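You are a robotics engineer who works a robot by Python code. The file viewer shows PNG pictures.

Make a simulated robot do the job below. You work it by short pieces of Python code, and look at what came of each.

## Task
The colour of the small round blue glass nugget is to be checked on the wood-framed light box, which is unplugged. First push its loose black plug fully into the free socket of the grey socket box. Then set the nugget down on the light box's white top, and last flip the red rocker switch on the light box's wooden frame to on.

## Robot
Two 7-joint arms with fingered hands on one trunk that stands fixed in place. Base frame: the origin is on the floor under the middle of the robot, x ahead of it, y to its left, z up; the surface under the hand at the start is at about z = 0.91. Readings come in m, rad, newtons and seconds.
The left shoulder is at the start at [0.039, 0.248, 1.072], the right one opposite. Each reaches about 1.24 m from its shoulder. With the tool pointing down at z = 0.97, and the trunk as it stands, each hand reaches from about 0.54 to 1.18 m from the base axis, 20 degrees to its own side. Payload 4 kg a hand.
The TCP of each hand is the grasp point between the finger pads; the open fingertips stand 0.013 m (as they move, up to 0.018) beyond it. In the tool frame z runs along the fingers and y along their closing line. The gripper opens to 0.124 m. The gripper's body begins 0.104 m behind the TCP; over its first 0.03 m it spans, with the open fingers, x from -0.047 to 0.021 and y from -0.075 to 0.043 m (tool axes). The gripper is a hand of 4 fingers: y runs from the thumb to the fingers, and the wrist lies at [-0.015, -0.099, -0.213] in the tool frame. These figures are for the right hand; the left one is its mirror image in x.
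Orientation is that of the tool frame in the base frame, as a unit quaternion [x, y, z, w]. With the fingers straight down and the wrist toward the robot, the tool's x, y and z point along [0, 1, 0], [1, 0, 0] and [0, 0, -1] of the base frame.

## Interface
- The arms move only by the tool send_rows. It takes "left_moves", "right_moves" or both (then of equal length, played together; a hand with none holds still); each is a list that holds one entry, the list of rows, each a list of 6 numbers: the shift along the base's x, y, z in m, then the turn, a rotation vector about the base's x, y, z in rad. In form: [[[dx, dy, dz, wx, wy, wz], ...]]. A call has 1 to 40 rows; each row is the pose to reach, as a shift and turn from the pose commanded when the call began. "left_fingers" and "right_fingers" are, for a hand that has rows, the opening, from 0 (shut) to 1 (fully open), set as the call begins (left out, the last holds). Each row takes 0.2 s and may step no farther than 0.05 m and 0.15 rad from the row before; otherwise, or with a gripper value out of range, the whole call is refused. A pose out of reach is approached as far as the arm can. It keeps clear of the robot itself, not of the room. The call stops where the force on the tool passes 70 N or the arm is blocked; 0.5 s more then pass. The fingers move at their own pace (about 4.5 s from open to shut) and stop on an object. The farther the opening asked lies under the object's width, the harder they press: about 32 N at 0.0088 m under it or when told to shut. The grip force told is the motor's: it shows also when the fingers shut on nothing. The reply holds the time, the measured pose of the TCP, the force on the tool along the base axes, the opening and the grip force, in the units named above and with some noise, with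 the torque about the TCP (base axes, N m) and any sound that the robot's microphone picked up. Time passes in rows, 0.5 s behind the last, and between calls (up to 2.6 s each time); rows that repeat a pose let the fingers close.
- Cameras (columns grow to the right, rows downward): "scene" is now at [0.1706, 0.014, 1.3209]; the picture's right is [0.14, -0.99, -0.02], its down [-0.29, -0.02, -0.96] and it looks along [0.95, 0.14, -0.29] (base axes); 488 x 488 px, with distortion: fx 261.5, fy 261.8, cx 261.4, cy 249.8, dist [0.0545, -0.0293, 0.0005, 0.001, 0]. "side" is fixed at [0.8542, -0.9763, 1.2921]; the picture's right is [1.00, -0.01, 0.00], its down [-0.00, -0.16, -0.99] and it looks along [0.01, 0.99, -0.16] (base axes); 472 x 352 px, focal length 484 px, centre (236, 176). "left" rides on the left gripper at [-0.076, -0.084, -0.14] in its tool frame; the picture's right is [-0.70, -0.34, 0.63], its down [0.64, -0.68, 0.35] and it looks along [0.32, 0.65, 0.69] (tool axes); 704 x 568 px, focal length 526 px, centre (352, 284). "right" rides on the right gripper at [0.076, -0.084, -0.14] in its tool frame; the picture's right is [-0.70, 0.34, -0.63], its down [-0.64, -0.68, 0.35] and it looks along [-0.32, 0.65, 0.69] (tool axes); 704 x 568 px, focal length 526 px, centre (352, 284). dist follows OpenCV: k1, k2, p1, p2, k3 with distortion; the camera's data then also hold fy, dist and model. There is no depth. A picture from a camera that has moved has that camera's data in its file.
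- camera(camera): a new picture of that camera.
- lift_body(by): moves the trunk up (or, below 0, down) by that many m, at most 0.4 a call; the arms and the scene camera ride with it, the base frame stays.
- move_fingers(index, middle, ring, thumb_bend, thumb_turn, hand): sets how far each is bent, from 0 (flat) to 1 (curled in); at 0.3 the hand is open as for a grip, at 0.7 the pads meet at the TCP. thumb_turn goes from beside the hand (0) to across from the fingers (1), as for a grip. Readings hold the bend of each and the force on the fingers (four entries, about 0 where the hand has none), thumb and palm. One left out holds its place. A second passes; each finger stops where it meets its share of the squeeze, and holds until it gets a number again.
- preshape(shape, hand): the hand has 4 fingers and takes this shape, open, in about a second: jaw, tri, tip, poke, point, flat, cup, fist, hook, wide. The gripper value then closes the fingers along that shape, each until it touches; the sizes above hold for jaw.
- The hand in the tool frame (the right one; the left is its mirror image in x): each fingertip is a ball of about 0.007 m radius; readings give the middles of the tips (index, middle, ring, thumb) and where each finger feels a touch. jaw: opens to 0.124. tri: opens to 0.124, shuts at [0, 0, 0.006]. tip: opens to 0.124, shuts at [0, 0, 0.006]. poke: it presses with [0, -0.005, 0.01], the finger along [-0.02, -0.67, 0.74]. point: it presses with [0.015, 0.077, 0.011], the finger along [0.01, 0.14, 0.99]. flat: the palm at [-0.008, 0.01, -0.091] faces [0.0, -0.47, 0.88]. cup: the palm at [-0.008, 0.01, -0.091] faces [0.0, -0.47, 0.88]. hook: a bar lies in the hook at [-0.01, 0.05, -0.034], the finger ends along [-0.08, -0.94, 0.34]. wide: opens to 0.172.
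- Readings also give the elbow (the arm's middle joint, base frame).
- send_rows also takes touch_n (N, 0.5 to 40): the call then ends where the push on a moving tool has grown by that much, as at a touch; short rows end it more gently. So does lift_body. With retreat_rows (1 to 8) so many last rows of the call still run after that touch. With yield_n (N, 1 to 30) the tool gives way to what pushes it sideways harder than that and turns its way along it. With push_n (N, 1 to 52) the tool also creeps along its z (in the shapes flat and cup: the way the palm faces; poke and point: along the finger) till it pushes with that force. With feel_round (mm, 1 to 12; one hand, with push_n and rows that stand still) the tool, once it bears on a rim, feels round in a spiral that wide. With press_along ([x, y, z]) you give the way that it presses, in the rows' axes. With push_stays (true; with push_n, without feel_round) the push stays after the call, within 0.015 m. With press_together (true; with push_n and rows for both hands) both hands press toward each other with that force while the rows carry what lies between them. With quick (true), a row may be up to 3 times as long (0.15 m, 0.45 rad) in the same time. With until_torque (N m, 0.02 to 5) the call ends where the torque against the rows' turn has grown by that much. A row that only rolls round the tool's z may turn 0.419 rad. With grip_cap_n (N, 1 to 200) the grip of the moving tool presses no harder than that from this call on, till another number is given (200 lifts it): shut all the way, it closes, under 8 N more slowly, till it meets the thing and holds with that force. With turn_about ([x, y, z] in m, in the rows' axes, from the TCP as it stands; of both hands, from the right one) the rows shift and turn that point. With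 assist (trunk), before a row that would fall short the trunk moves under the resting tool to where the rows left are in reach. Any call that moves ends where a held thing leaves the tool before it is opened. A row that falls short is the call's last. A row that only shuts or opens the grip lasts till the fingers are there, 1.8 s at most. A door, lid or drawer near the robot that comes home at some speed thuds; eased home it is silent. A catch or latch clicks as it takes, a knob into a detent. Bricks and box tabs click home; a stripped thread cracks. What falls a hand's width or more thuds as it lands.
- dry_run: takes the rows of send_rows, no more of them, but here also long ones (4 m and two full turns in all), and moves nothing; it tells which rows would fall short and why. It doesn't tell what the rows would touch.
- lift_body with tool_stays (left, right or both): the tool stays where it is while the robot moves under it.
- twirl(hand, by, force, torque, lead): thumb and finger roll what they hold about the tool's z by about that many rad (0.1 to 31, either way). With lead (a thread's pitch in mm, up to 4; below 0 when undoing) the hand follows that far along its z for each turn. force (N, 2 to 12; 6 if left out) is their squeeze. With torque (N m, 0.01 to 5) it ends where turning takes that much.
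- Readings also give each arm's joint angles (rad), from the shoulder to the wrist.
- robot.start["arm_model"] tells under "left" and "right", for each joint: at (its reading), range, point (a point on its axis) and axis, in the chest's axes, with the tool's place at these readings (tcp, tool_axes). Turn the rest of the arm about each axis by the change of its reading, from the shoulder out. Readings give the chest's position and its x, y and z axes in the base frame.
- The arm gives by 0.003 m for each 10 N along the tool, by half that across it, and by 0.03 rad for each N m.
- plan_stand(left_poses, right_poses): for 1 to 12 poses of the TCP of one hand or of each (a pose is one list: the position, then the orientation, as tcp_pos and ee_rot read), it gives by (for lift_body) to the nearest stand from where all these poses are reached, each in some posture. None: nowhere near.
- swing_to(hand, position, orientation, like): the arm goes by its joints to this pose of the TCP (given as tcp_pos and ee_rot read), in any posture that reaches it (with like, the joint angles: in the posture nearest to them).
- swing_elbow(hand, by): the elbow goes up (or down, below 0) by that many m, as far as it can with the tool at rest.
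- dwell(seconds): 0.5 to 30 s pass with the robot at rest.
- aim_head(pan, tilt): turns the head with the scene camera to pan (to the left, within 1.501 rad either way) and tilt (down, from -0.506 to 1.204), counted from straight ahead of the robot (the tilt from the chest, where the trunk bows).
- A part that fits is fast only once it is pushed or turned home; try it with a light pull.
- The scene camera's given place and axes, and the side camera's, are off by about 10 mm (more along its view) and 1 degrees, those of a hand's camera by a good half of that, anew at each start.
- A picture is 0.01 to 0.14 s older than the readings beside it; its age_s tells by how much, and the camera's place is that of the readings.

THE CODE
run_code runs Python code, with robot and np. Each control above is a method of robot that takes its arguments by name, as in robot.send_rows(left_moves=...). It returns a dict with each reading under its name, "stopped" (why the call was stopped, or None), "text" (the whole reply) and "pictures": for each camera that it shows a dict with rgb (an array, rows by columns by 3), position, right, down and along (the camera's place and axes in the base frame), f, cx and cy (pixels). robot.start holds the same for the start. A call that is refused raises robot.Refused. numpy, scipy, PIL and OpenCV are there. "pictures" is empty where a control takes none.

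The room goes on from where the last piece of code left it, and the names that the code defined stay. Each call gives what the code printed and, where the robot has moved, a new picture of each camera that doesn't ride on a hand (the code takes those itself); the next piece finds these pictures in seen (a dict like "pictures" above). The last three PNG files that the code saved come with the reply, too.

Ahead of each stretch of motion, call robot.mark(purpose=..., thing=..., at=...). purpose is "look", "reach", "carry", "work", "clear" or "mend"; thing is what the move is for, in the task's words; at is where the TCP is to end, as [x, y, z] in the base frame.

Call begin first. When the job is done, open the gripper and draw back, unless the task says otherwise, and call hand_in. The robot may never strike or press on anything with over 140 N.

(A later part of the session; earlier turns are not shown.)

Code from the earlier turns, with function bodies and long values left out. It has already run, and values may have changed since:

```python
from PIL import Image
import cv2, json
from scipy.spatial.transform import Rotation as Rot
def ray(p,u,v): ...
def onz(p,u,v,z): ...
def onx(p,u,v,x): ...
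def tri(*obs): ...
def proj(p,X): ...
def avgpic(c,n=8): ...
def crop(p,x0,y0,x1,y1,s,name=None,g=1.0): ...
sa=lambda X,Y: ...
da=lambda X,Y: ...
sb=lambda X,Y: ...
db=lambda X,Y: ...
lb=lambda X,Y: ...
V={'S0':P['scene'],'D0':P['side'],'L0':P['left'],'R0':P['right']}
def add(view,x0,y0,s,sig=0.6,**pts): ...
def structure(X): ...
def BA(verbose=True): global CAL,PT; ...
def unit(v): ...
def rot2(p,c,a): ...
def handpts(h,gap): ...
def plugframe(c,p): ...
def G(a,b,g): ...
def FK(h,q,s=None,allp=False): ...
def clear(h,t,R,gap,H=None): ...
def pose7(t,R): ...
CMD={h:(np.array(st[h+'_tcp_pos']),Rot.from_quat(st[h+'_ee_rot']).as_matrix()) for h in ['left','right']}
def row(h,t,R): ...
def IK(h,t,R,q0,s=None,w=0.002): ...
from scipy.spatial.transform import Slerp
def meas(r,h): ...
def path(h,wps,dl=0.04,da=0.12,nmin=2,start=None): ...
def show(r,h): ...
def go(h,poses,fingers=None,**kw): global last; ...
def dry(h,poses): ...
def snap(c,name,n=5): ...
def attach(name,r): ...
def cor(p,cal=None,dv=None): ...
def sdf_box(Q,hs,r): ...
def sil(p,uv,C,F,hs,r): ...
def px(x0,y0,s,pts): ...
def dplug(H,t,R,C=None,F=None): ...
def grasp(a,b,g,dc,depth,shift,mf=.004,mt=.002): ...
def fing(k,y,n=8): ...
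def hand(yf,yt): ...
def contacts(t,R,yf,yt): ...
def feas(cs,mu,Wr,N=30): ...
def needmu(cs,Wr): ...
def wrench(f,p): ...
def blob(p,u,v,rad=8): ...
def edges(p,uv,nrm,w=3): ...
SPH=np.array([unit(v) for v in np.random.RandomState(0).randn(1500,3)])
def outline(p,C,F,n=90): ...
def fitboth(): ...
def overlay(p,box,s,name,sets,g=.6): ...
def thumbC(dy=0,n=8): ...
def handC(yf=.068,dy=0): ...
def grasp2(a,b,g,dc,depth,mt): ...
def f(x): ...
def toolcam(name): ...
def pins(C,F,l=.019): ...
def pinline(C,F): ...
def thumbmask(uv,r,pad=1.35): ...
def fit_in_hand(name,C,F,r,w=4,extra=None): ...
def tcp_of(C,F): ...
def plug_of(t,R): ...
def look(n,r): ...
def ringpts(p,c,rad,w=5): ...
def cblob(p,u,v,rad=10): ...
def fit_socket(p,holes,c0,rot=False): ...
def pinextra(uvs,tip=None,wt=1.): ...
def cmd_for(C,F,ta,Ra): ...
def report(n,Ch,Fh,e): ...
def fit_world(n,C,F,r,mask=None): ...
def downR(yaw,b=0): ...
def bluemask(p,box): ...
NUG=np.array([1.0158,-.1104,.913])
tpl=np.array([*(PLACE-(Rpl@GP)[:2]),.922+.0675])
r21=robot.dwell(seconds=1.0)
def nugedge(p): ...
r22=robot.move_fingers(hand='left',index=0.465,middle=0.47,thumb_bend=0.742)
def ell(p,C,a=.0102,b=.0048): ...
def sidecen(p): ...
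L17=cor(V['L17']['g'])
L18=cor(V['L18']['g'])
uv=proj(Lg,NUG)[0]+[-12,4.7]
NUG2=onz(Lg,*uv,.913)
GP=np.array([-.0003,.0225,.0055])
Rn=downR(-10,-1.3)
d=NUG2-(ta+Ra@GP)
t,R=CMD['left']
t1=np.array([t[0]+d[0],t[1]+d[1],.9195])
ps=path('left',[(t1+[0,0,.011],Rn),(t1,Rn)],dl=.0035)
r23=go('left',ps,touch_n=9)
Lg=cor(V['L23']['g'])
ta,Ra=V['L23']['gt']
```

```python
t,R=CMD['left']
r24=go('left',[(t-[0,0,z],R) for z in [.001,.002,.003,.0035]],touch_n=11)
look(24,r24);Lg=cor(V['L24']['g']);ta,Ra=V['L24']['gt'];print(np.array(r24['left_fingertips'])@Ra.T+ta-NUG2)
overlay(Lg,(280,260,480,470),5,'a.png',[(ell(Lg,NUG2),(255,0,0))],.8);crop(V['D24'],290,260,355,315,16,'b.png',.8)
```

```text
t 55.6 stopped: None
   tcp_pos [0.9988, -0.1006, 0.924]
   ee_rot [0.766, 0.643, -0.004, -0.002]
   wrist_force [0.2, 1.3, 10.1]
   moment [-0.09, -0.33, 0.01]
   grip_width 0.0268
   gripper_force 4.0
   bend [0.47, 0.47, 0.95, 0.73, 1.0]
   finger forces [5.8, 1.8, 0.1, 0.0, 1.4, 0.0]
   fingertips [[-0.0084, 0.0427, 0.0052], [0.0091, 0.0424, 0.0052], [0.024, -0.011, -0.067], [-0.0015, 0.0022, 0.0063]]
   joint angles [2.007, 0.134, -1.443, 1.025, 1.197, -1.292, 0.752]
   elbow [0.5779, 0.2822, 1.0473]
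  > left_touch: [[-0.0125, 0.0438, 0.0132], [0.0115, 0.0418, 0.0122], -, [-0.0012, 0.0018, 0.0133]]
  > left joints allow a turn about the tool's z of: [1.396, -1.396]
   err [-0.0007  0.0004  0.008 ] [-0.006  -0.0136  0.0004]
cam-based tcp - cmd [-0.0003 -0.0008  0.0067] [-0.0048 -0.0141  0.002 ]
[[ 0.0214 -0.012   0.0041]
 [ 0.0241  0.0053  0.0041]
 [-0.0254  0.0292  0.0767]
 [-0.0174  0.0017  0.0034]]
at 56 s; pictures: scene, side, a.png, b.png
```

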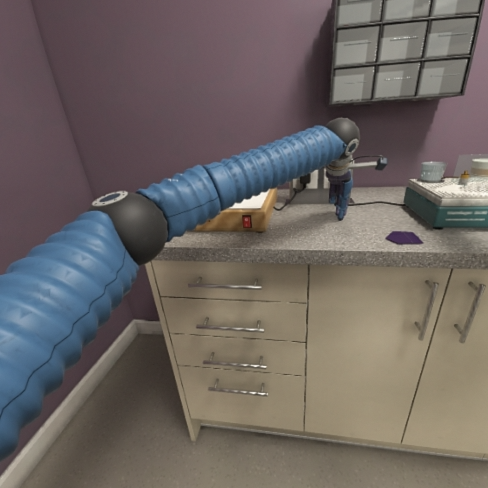

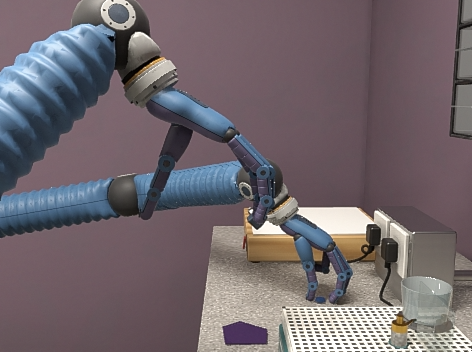

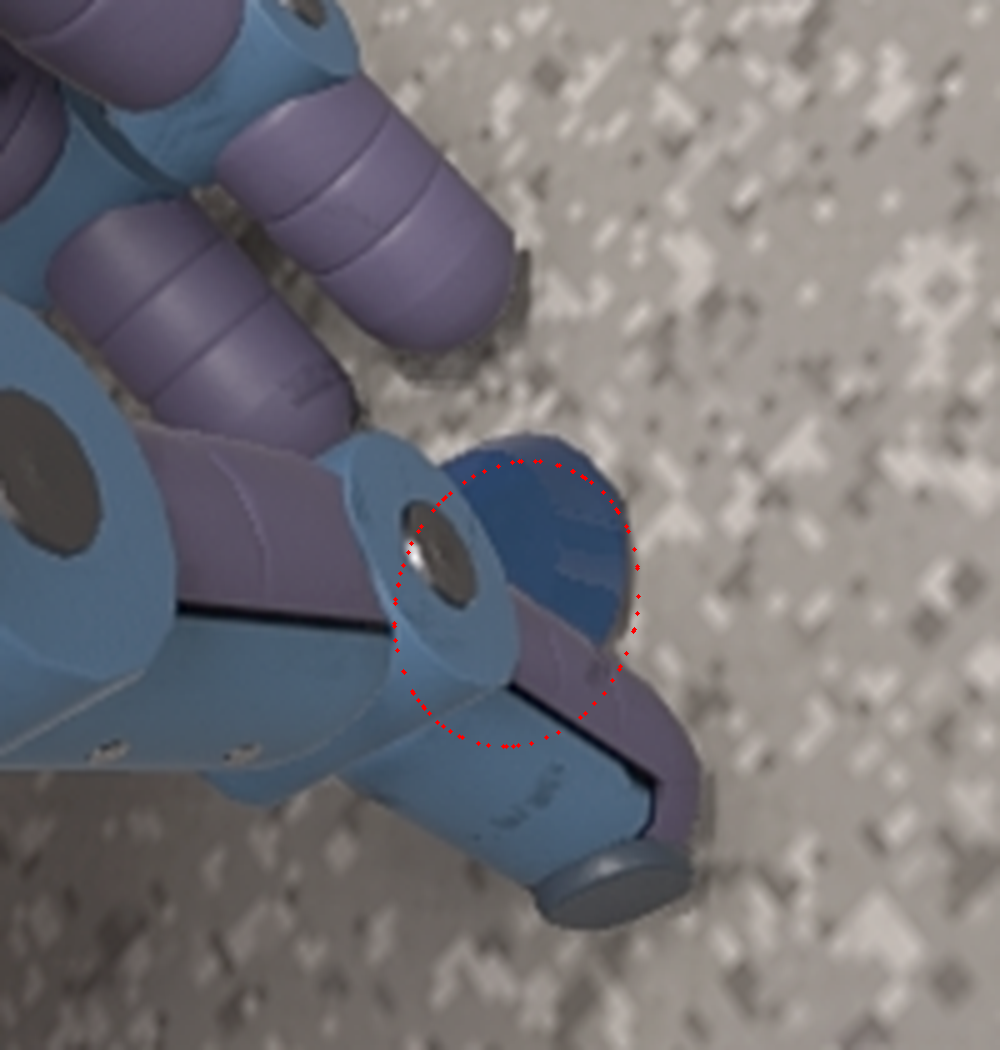

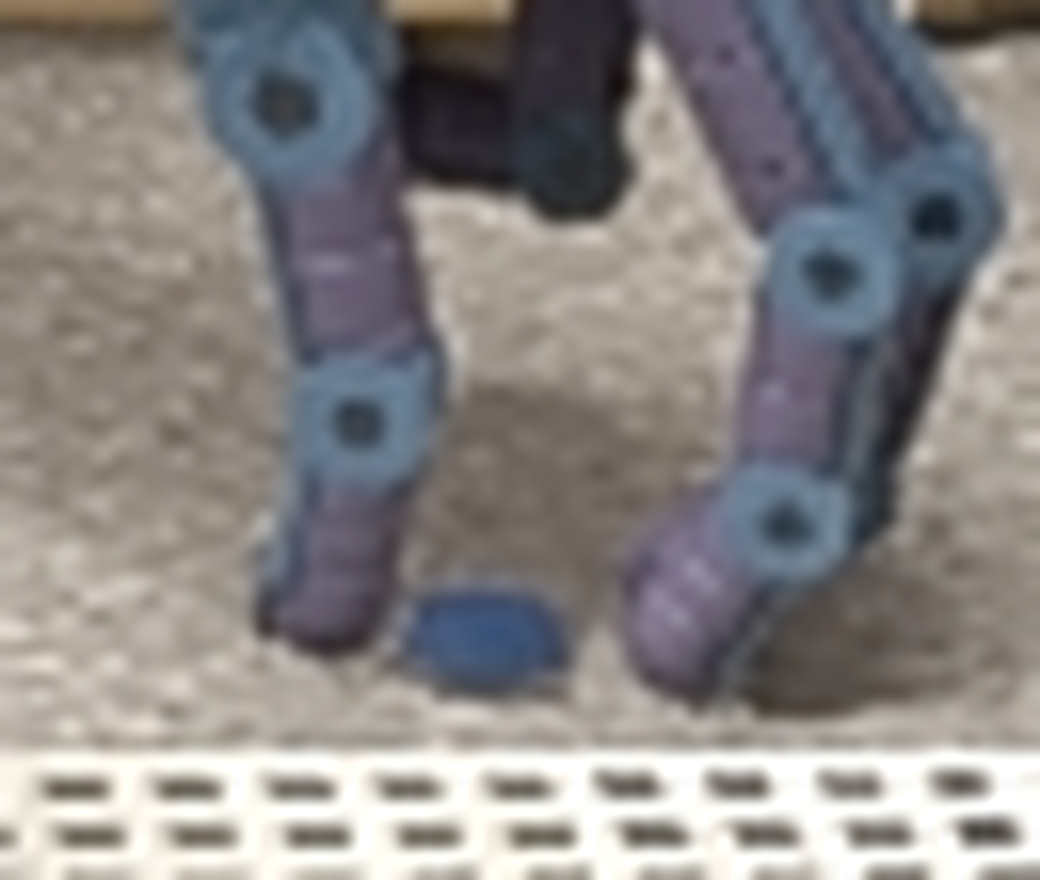

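```python
r25=robot.move_fingers(hand='left',index=0.548,middle=0.552,thumb_bend=0.758);show(r25,'left')
look(25,r25);Lg=cor(V['L25']['g']);ta,Ra=V['L25']['gt'];print(np.array(r25['left_fingertips'])@Ra.T+ta-NUG2)
crop(V['L25'],280,260,480,470,5,'a.png',.8);crop(V['D25'],290,260,355,315,16,'b.png',.8)
```

```text
t 56.9 stopped: None
   tcp_pos [0.9986, -0.1011, 0.9238]
   ee_rot [0.766, 0.643, -0.003, -0.004]
   wrist_force [1.0, 0.2, 9.6]
   moment [-0.03, -0.2, 0.05]
   grip_width 0.0143
   gripper_force 4.9
   bend [0.53, 0.53, 0.95, 0.76, 1.0]
   finger forces [2.2, 3.1, 0.1, 0.0, 4.5, 0.0]
   fingertips [[-0.0094, 0.0338, 0.0043], [0.0093, 0.0343, 0.0048], [0.024, -0.011, -0.067], [-0.0015, 0.0053, 0.0051]]
   joint angles [2.007, 0.133, -1.443, 1.023, 1.199, -1.295, 0.749]
   elbow [0.5782, 0.2816, 1.0434]
  > left_touch: [[-0.0114, 0.0318, 0.011], [0.011, 0.0308, 0.0119], -, [-0.0032, 0.002, 0.012]]
cam-based tcp - cmd [-0.0021 -0.0008  0.0058] [-0.0021 -0.0113  0.0001]
[[ 0.0106 -0.0115  0.0041]
 [ 0.0144  0.0068  0.0036]
 [-0.0269  0.029   0.0759]
 [-0.0161  0.0012  0.0036]]
at 57 s; pictures: scene, side, a.png, b.png
```

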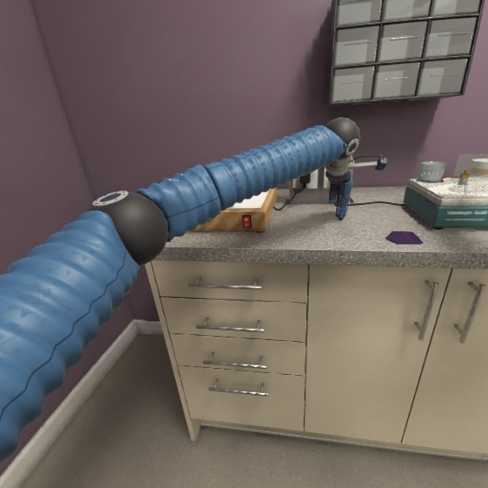

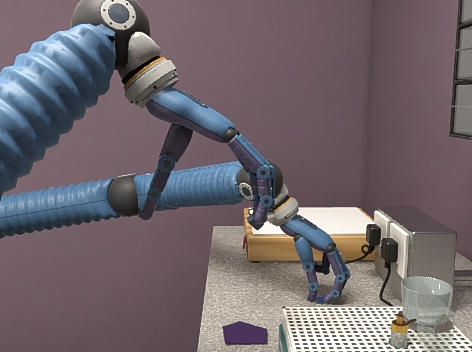

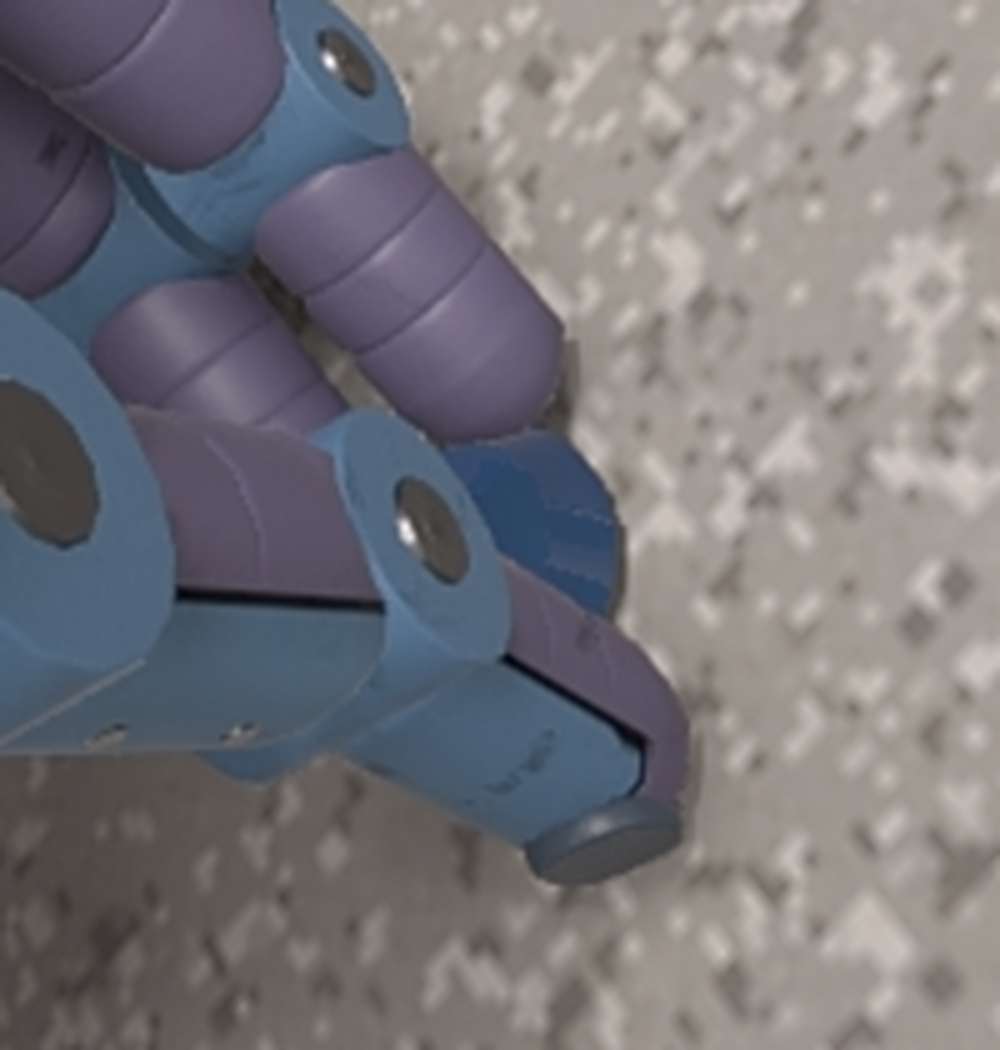

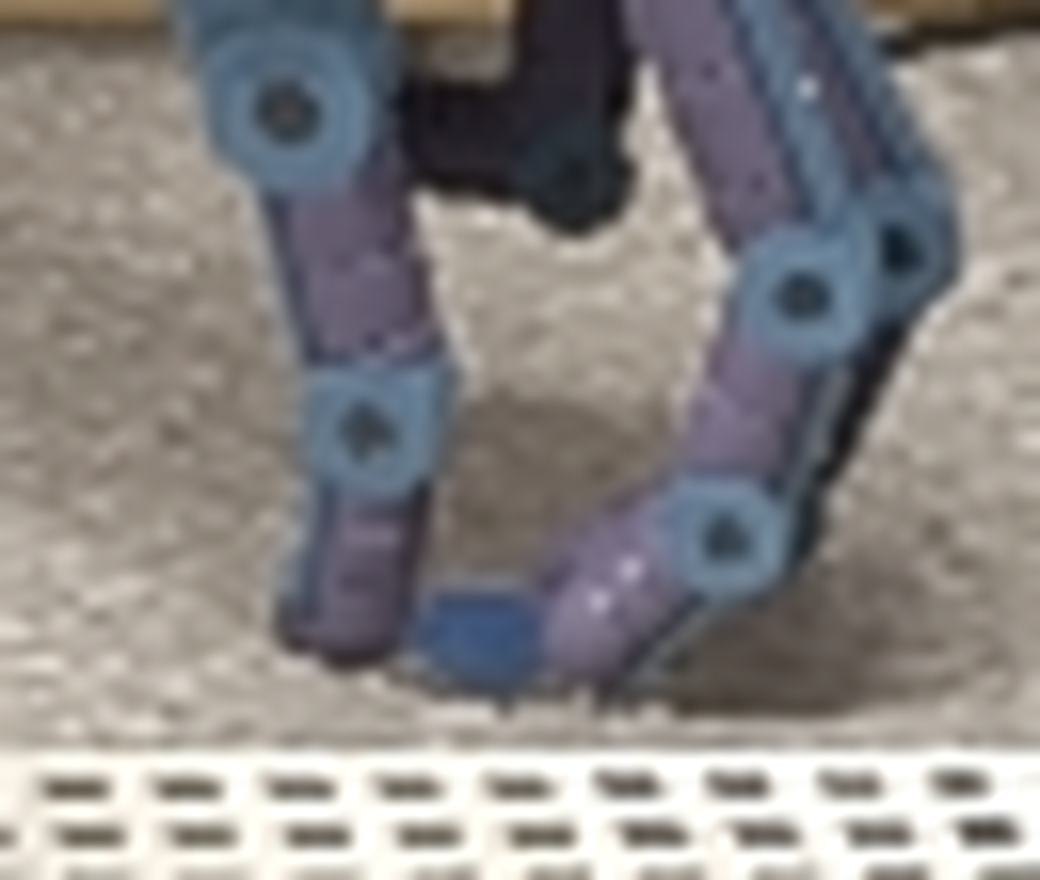

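```python
robot.mark(purpose='carry',thing='blue glass nugget',at=[float(x) for x in tpl])
t,R=CMD['left']
r26=go('left',[(t+[0,0,z],R) for z in [.0003,.0006,.001,.0017,.0025,.0033,.004,.005,.0065,.008,.010]])
look(26,r26)
crop(V['L26'],280,260,480,470,5,'a.png',.8);crop(V['D26'],290,260,355,315,16,'b.png',.8)
```

```text
t 59.2 stopped: stopped in row 11 (left hand): the held thing left the tool; the commanded pose is now the measured one
   tcp_pos [0.9976, -0.0998, 0.9276]
   ee_rot [0.766, 0.643, -0.006, -0.008]
   wrist_force [-0.3, 0.2, 0.5]
   moment [-0.01, -0.03, -0.02]
   grip_width 0.0074
   gripper_force 0.3
   bend [0.6, 0.56, 0.95, 0.73, 1.0]
   finger forces [0.0, 0.0, 0.0, 0.2, 0.1, 0.0]
   fingertips [[-0.0087, 0.0221, 0.005], [0.01, 0.0272, 0.0052], [0.024, -0.011, -0.067], [-0.001, 0.0003, 0.0062]]
   joint angles [2.012, 0.129, -1.436, 1.014, 1.208, -1.307, 0.74]
   elbow [0.5783, 0.2778, 1.0475]
  > left joints allow a turn about the tool's z of: [1.396, -1.222]
  > stopped in row 11 (left hand): the held thing left the tool; the commanded pose is now the measured one
   err [-0.0019  0.0012  0.0016] [ 0.0006 -0.0029  0.0004]
cam-based tcp - cmd [-0.0001 -0.001  -0.0008] [-0.0006  0.0022  0.0012]
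at 59 s; pictures: scene, side, a.png, b.png
```

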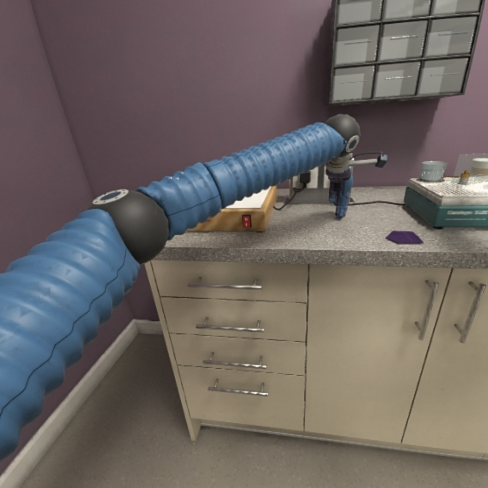

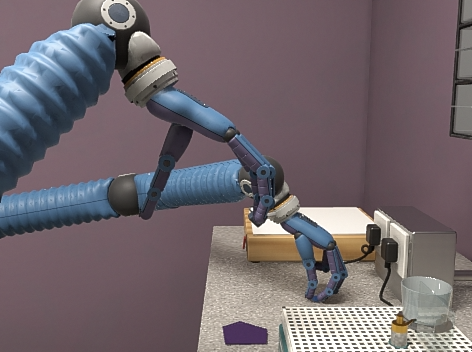

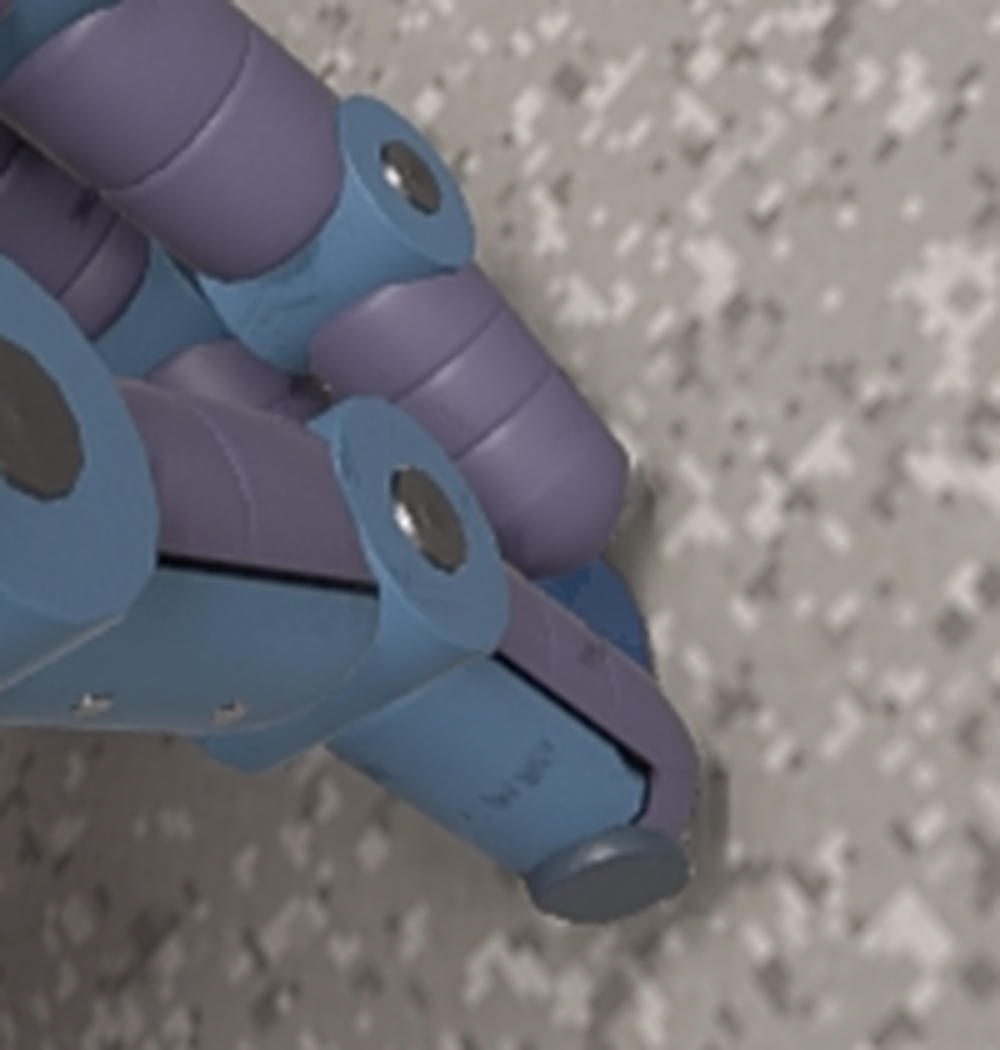

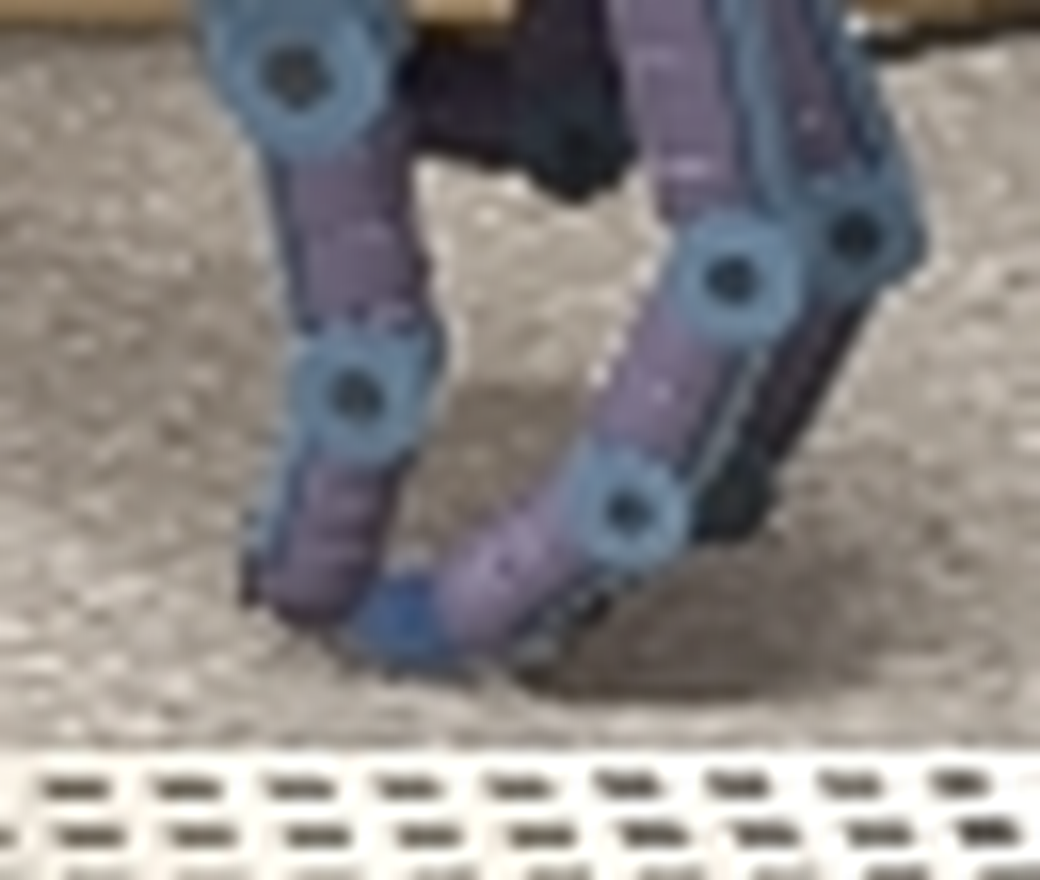

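```python
NUG3=np.array([1.010,-.1025,.913]);ta,Ra=V['L26']['gt'];GP=np.array([0,.0012,.0055]);Rn=downR(-10,-1)
d=NUG3-(ta+Ra@GP);t,R=CMD['left'];t1=t+[d[0],d[1],0];print(d)
robot.mark(purpose='mend',thing='blue glass nugget',at=[float(t1[0]),float(t1[1]),0.922])
ps=[(t+(t1-t)*s,Slerp([0,1],Rot.from_matrix([R,Rn]))(s).as_matrix()) for s in [0.02,.1,.22,.38,.55,.72,.87,.96,1]]
r27=go('left',ps,fingers=0.24)
look(27,r27);Lg=cor(V['L27']['g']);ta,Ra=V['L27']['gt'];print(np.array(r27['left_fingertips'])@Ra.T+ta-NUG3)
overlay(Lg,(300,300,500,520),5,'a.png',[(ell(Lg,NUG3),(255,0,0))],.8);crop(V['D27'],285,260,350,315,16,'b.png',.8)
```

```text
[ 0.0115 -0.0015 -0.0083]
t 63.1 stopped: None
   tcp_pos [1.0095, -0.1014, 0.9261]
   ee_rot [0.766, 0.642, -0.006, -0.008]
   wrist_force [-0.5, -0.2, 0.5]
   moment [0.02, 0.02, -0.01]
   grip_width 0.0293
   gripper_force 0.0
   bend [0.6, 0.6, 0.95, 0.6, 1.0]
   finger forces [0.0, 0.1, 0.0, 0.0, 0.0, 0.1]
   fingertips [[-0.0091, 0.0228, 0.0055], [0.0096, 0.0217, 0.0048], [0.024, -0.011, -0.067], [0.0008, -0.022, 0.0072]]
   joint angles [2.009, 0.108, -1.431, 0.963, 1.208, -1.297, 0.71]
   elbow [0.5792, 0.2683, 1.0439]
  > left joints allow a turn about the tool's z of: [1.222, -1.222]
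   err [ 0.0004 -0.0001 -0.0015] [ 0.0015  0.0023 -0.0012]
cam-based tcp - cmd [ 0.0003 -0.0011 -0.0005] [0.0009 0.005  0.0006]
[[ 0.0201 -0.0127  0.0081]
 [ 0.0223  0.0059  0.0089]
 [-0.0058  0.0254  0.0814]
 [-0.0223  0.0048  0.0074]]
at 63 s; pictures: scene, side, a.png, b.png
```

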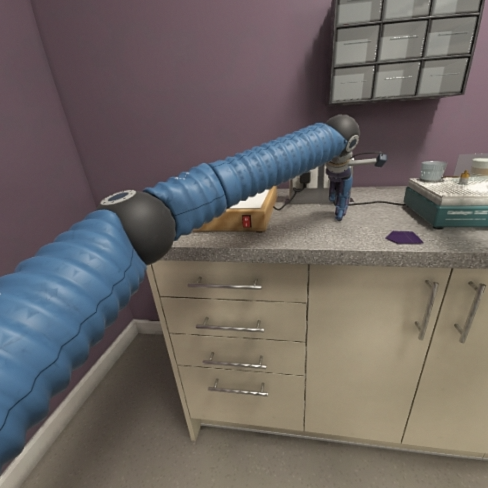

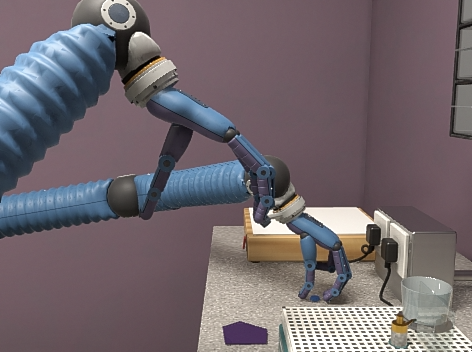

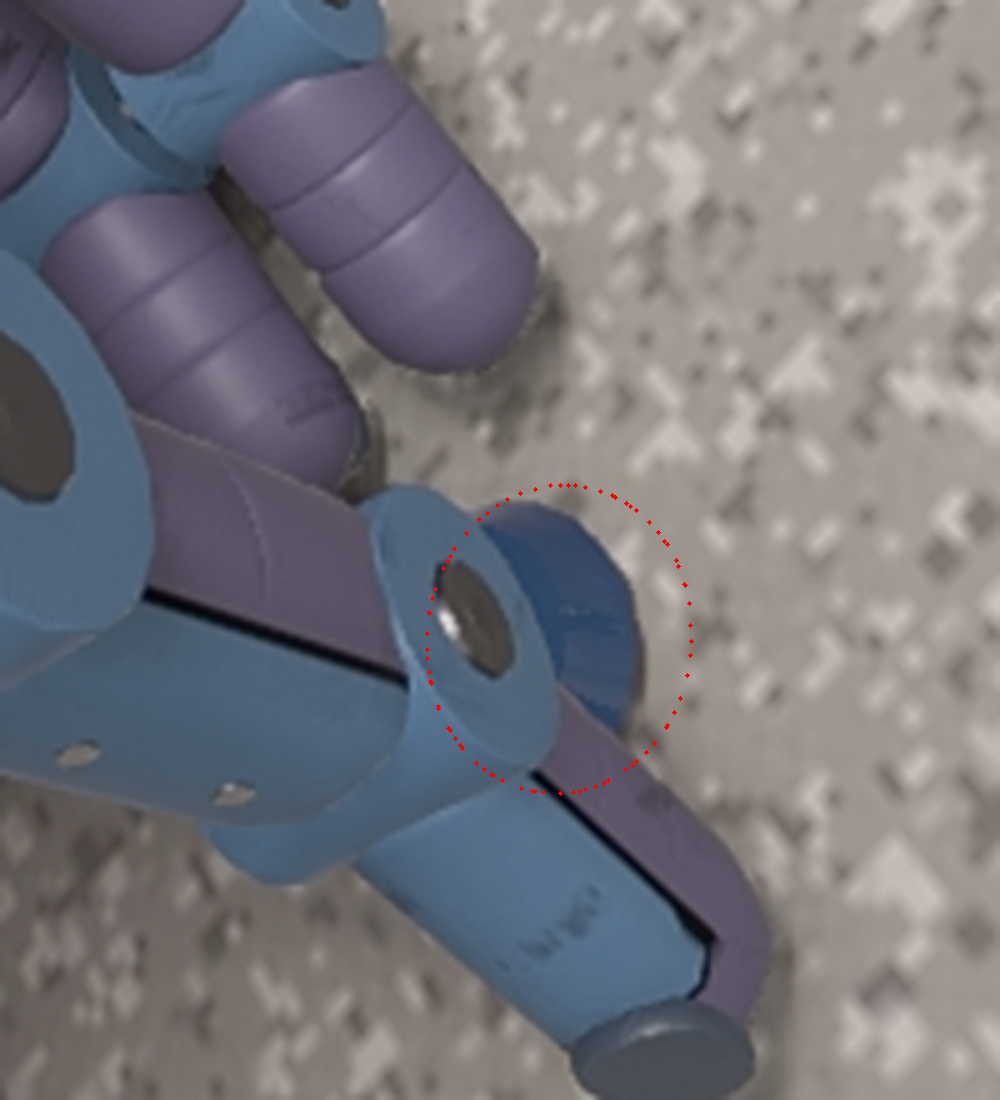

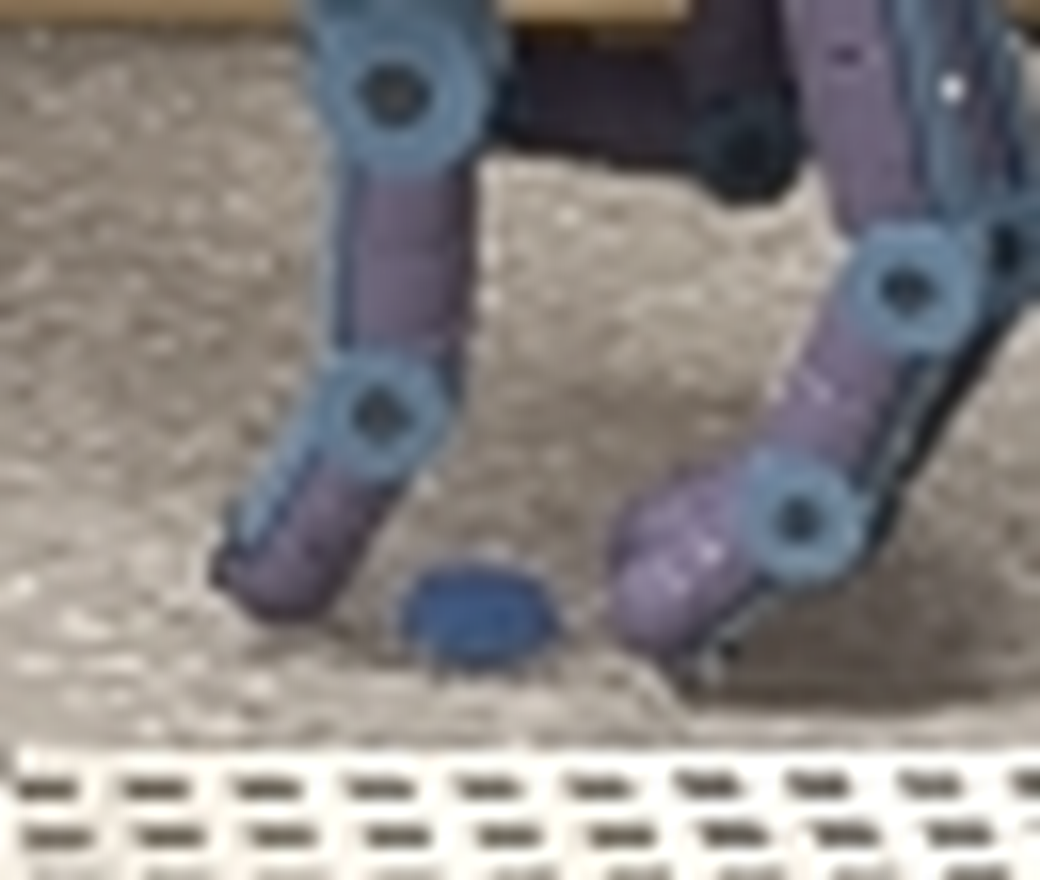

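```python
uv=proj(Lg,NUG3)[0]+[-9.3,3.7];NUG4=onz(Lg,*uv,.913);print(NUG4)
d=NUG4-(ta+Ra@GP);print(d);t,R=CMD['left'];t1=t+[d[0],d[1],-.0065]
ps=path('left',[(t1+[0,0,.005],R),(t1,R)],dl=.002)
r28=go('left',ps,touch_n=8)
look(28,r28);ta,Ra=V['L28']['gt'];print(np.array(r28['left_fingertips'])@Ra.T+ta-NUG4)
Lg=cor(V['L28']['g']);overlay(Lg,(300,300,500,520),5,'a.png',[(ell(Lg,NUG4),(255,0,0))],.8)
if 2.5<r28['left_wrist_force'][2]<8:
    r29=go('left',[CMD['left']]*5,fingers=0.0,grip_cap_n=6)
    look(29,r29);ta,Ra=V['L29']['gt'];print(np.array(r29['left_fingertips'])@Ra.T+ta-NUG4)
    crop(V['L29'],300,300,500,520,5,'b.png',.8);crop(V['D29'],285,260,350,315,16,'c.png',.8)
```

```text
[ 1.0117 -0.0989  0.913 ]
[ 0.0012  0.0036 -0.0086]
t 65.0 stopped: None
   tcp_pos [1.0107, -0.0978, 0.9232]
   ee_rot [0.766, 0.643, -0.007, -0.006]
   wrist_force [1.1, -1.1, 5.1]
   moment [-0.02, -0.03, -0.06]
   grip_width 0.0298
   gripper_force 0.1
   bend [0.6, 0.6, 0.95, 0.6, 1.0]
   finger forces [2.8, 0.7, 0.0, 0.0, 2.2, 0.0]
   fingertips [[-0.0091, 0.0228, 0.0055], [0.0096, 0.0217, 0.0048], [0.024, -0.011, -0.067], [0.0008, -0.022, 0.0072]]
   joint angles [2.002, 0.113, -1.429, 0.965, 1.203, -1.292, 0.707]
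   elbow [0.5803, 0.2713, 1.0446]
  > left_touch: [[-0.0074, 0.022, 0.0129], [0.013, 0.0186, 0.0125], -, [0.0001, -0.0232, 0.0136]]
  > left joints allow a turn about the tool's z of: [1.222, -1.222]
   err [ 0.0004 -0.0001  0.0021] [-0.0028  0.0012  0.0004]
cam-based tcp - cmd [ 0.0001 -0.0017  0.001 ] [-0.0019  0.0029 -0.0001]
[[ 0.0195 -0.0134  0.0031]
 [ 0.0217  0.0052  0.0038]
 [-0.0066  0.025   0.0762]
 [-0.0229  0.0042  0.0023]]
t 67.4 stopped: None
   tcp_pos [1.0106, -0.0971, 0.9227]
   ee_rot [0.766, 0.643, -0.007, -0.007]
   wrist_force [0.2, 0.4, 4.9]
   moment [0.02, 0.05, -0.01]
   grip_width 0.0112
   gripper_force 4.7
   bend [0.68, 0.69, 1.0, 0.64, 1.0]
   finger forces [3.4, 3.9, 0.0, 0.0, 5.7, 0.1]
   fingertips [[-0.0081, 0.0113, 0.0052], [0.0085, 0.0079, 0.0054], [0.024, -0.0082, -0.0765], [0.0003, -0.0173, 0.0069]]
   joint angles [2.002, 0.112, -1.429, 0.963, 1.203, -1.293, 0.705]
   elbow [0.5818, 0.2725, 1.0392]
  > left_touch: [[-0.0051, 0.0076, 0.0097], [0.0054, 0.0059, 0.0086], -, [-0.0007, -0.0122, 0.0099]]
  > left joints allow a turn about the tool's z of: [1.222, -1.222]
   err [0.0003 0.0006 0.0016] [-0.0013  0.0025  0.0004]
cam-based tcp - cmd [ 0.     -0.0011  0.0009] [-0.0007  0.0046  0.0005]
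[[ 0.0083 -0.0097  0.0035]
 [ 0.0078  0.0072  0.0034]
 [-0.0036  0.0251  0.0856]
 [-0.0185  0.0035  0.0025]]
at 67 s; pictures: scene, side, a.png, b.png, c.png
```

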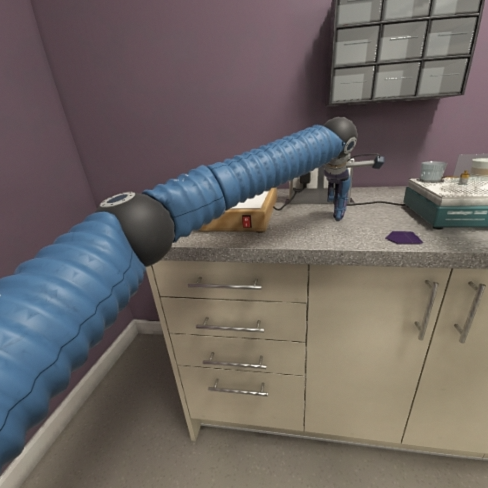

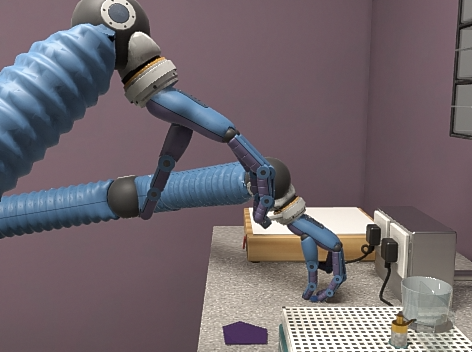

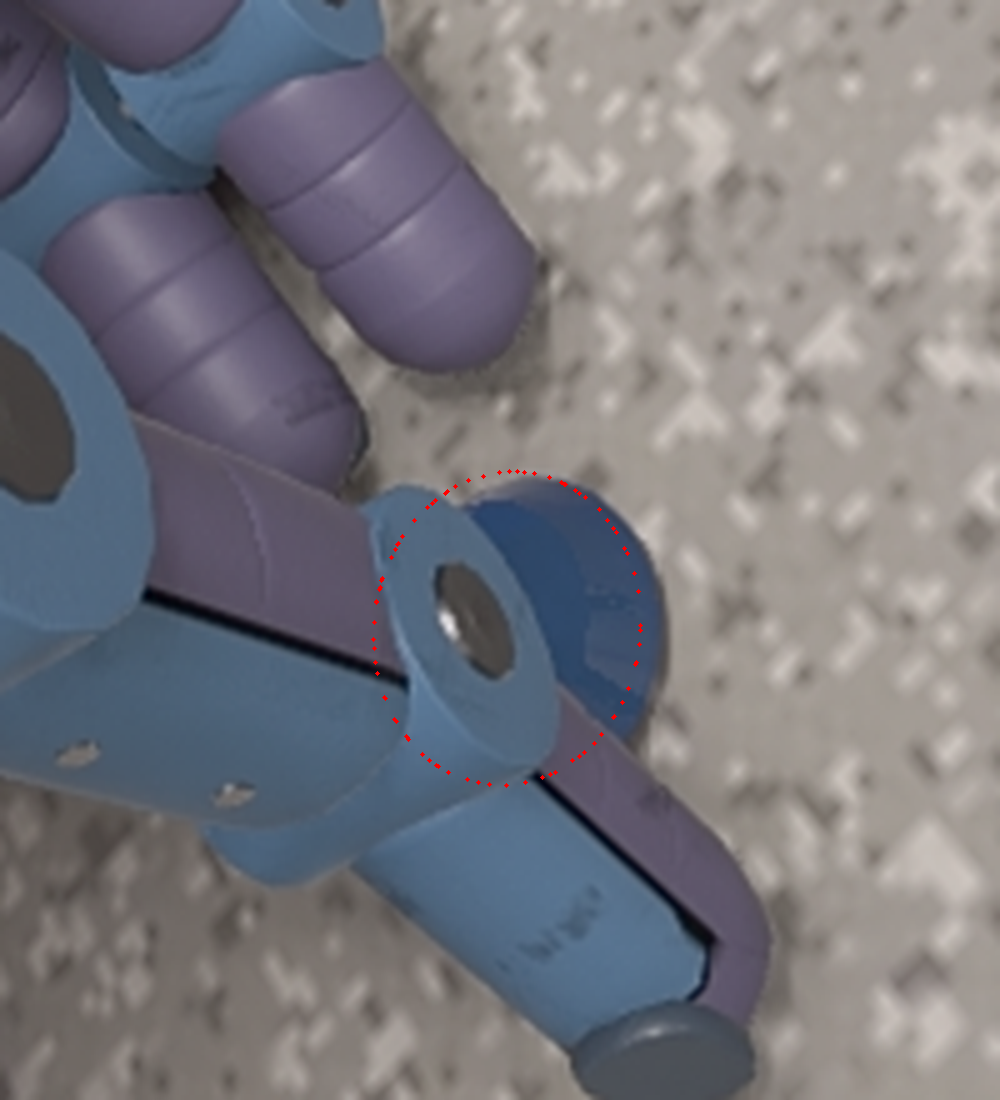

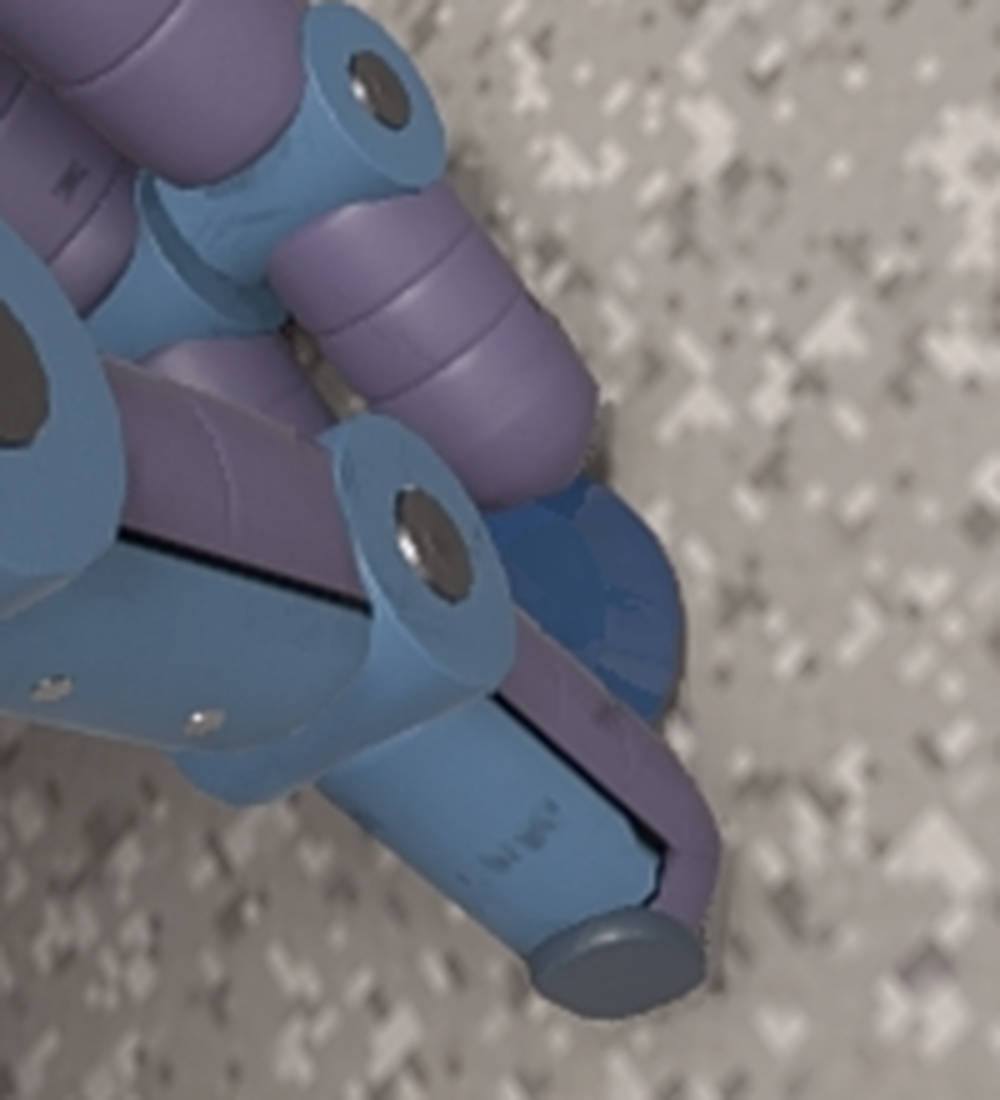

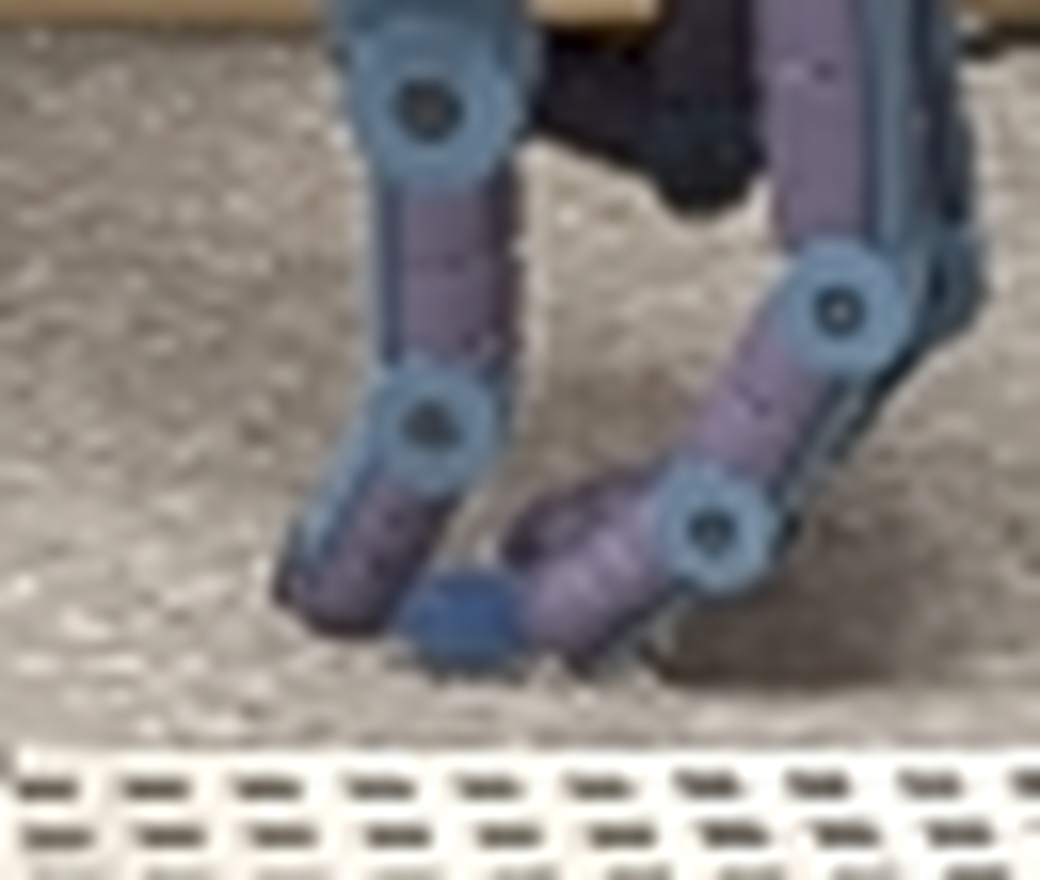

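```python
Rpl=downR(0,-1);tpl=np.array([1.04,.235,.9225+.0675])
robot.mark(purpose='carry',thing='blue glass nugget',at=[float(x) for x in tpl])
t,R=CMD['left']
r30=go('left',[(t+[0,0,z],R) for z in [.001,.003,.006,.009]])
look(30,r30)
if not r30['stopped']:
    r31=robot.dwell(seconds=1.5);show(r31,'left');look(31,r31)
    Image.fromarray(np.hstack([np.array(crop(V[k],380,370,460,480,6,None,.8)) for k in['L29','L30','L31']])).save('a.png')
    Image.fromarray(np.hstack([np.array(crop(V[k],295,275,335,310,12,None,.8)) for k in['D29','D30','D31']])).save('b.png')
```

```text
t 68.7 stopped: None
   tcp_pos [1.0105, -0.099, 0.93]
   ee_rot [0.766, 0.643, -0.007, -0.008]
   wrist_force [0.7, -0.6, 0.5]
   moment [-0.02, 0.01, 0.03]
   grip_width 0.0109
   gripper_force 4.6
   bend [0.67, 0.69, 1.0, 0.65, 1.0]
   finger forces [1.6, 4.3, 0.0, 0.0, 4.3, 0.0]
   fingertips [[-0.0089, 0.0108, 0.0045], [0.0086, 0.0081, 0.0048], [0.0236, -0.0063, -0.077], [-0.0005, -0.0154, 0.0071]]
   joint angles [2.009, 0.11, -1.422, 0.958, 1.206, -1.3, 0.702]
   elbow [0.5782, 0.2683, 1.0444]
  > left_touch: [[-0.007, 0.006, 0.0081], [0.0039, 0.0045, 0.0107], -, [-0.001, -0.0104, 0.0095]]
  > left joints allow a turn about the tool's z of: [1.222, -1.222]
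   err [ 0.0002 -0.0013 -0.0001] [0.0002 0.0038 0.0004]
cam-based tcp - cmd [-0.001  -0.0016 -0.0003] [-0.0006  0.0056  0.0021]
t 70.2 stopped: None
   tcp_pos [1.0104, -0.0967, 0.9296]
   ee_rot [0.766, 0.643, -0.007, -0.008]
   wrist_force [-1.0, 0.9, -0.3]
   moment [0.0, -0.02, 0.01]
   grip_width 0.0109
   gripper_force 4.0
   bend [0.67, 0.69, 1.0, 0.65, 1.0]
   finger forces [1.6, 4.3, 0.0, 0.1, 4.3, 0.0]
   fingertips [[-0.0089, 0.0108, 0.0045], [0.0086, 0.0081, 0.0048], [0.0236, -0.0063, -0.077], [-0.0005, -0.0154, 0.0071]]
   joint angles [2.009, 0.11, -1.422, 0.96, 1.206, -1.302, 0.702]
   elbow [0.5782, 0.2683, 1.0444]
  > left_touch: [[-0.0073, 0.0064, 0.0084], [0.0044, 0.0047, 0.0106], -, [-0.0014, -0.0102, 0.0088]]
cam-based tcp - cmd [ 0.0001 -0.0005 -0.0012] [0.0006 0.0056 0.0011]
at 70 s; pictures: scene, side, a.png, b.png
```

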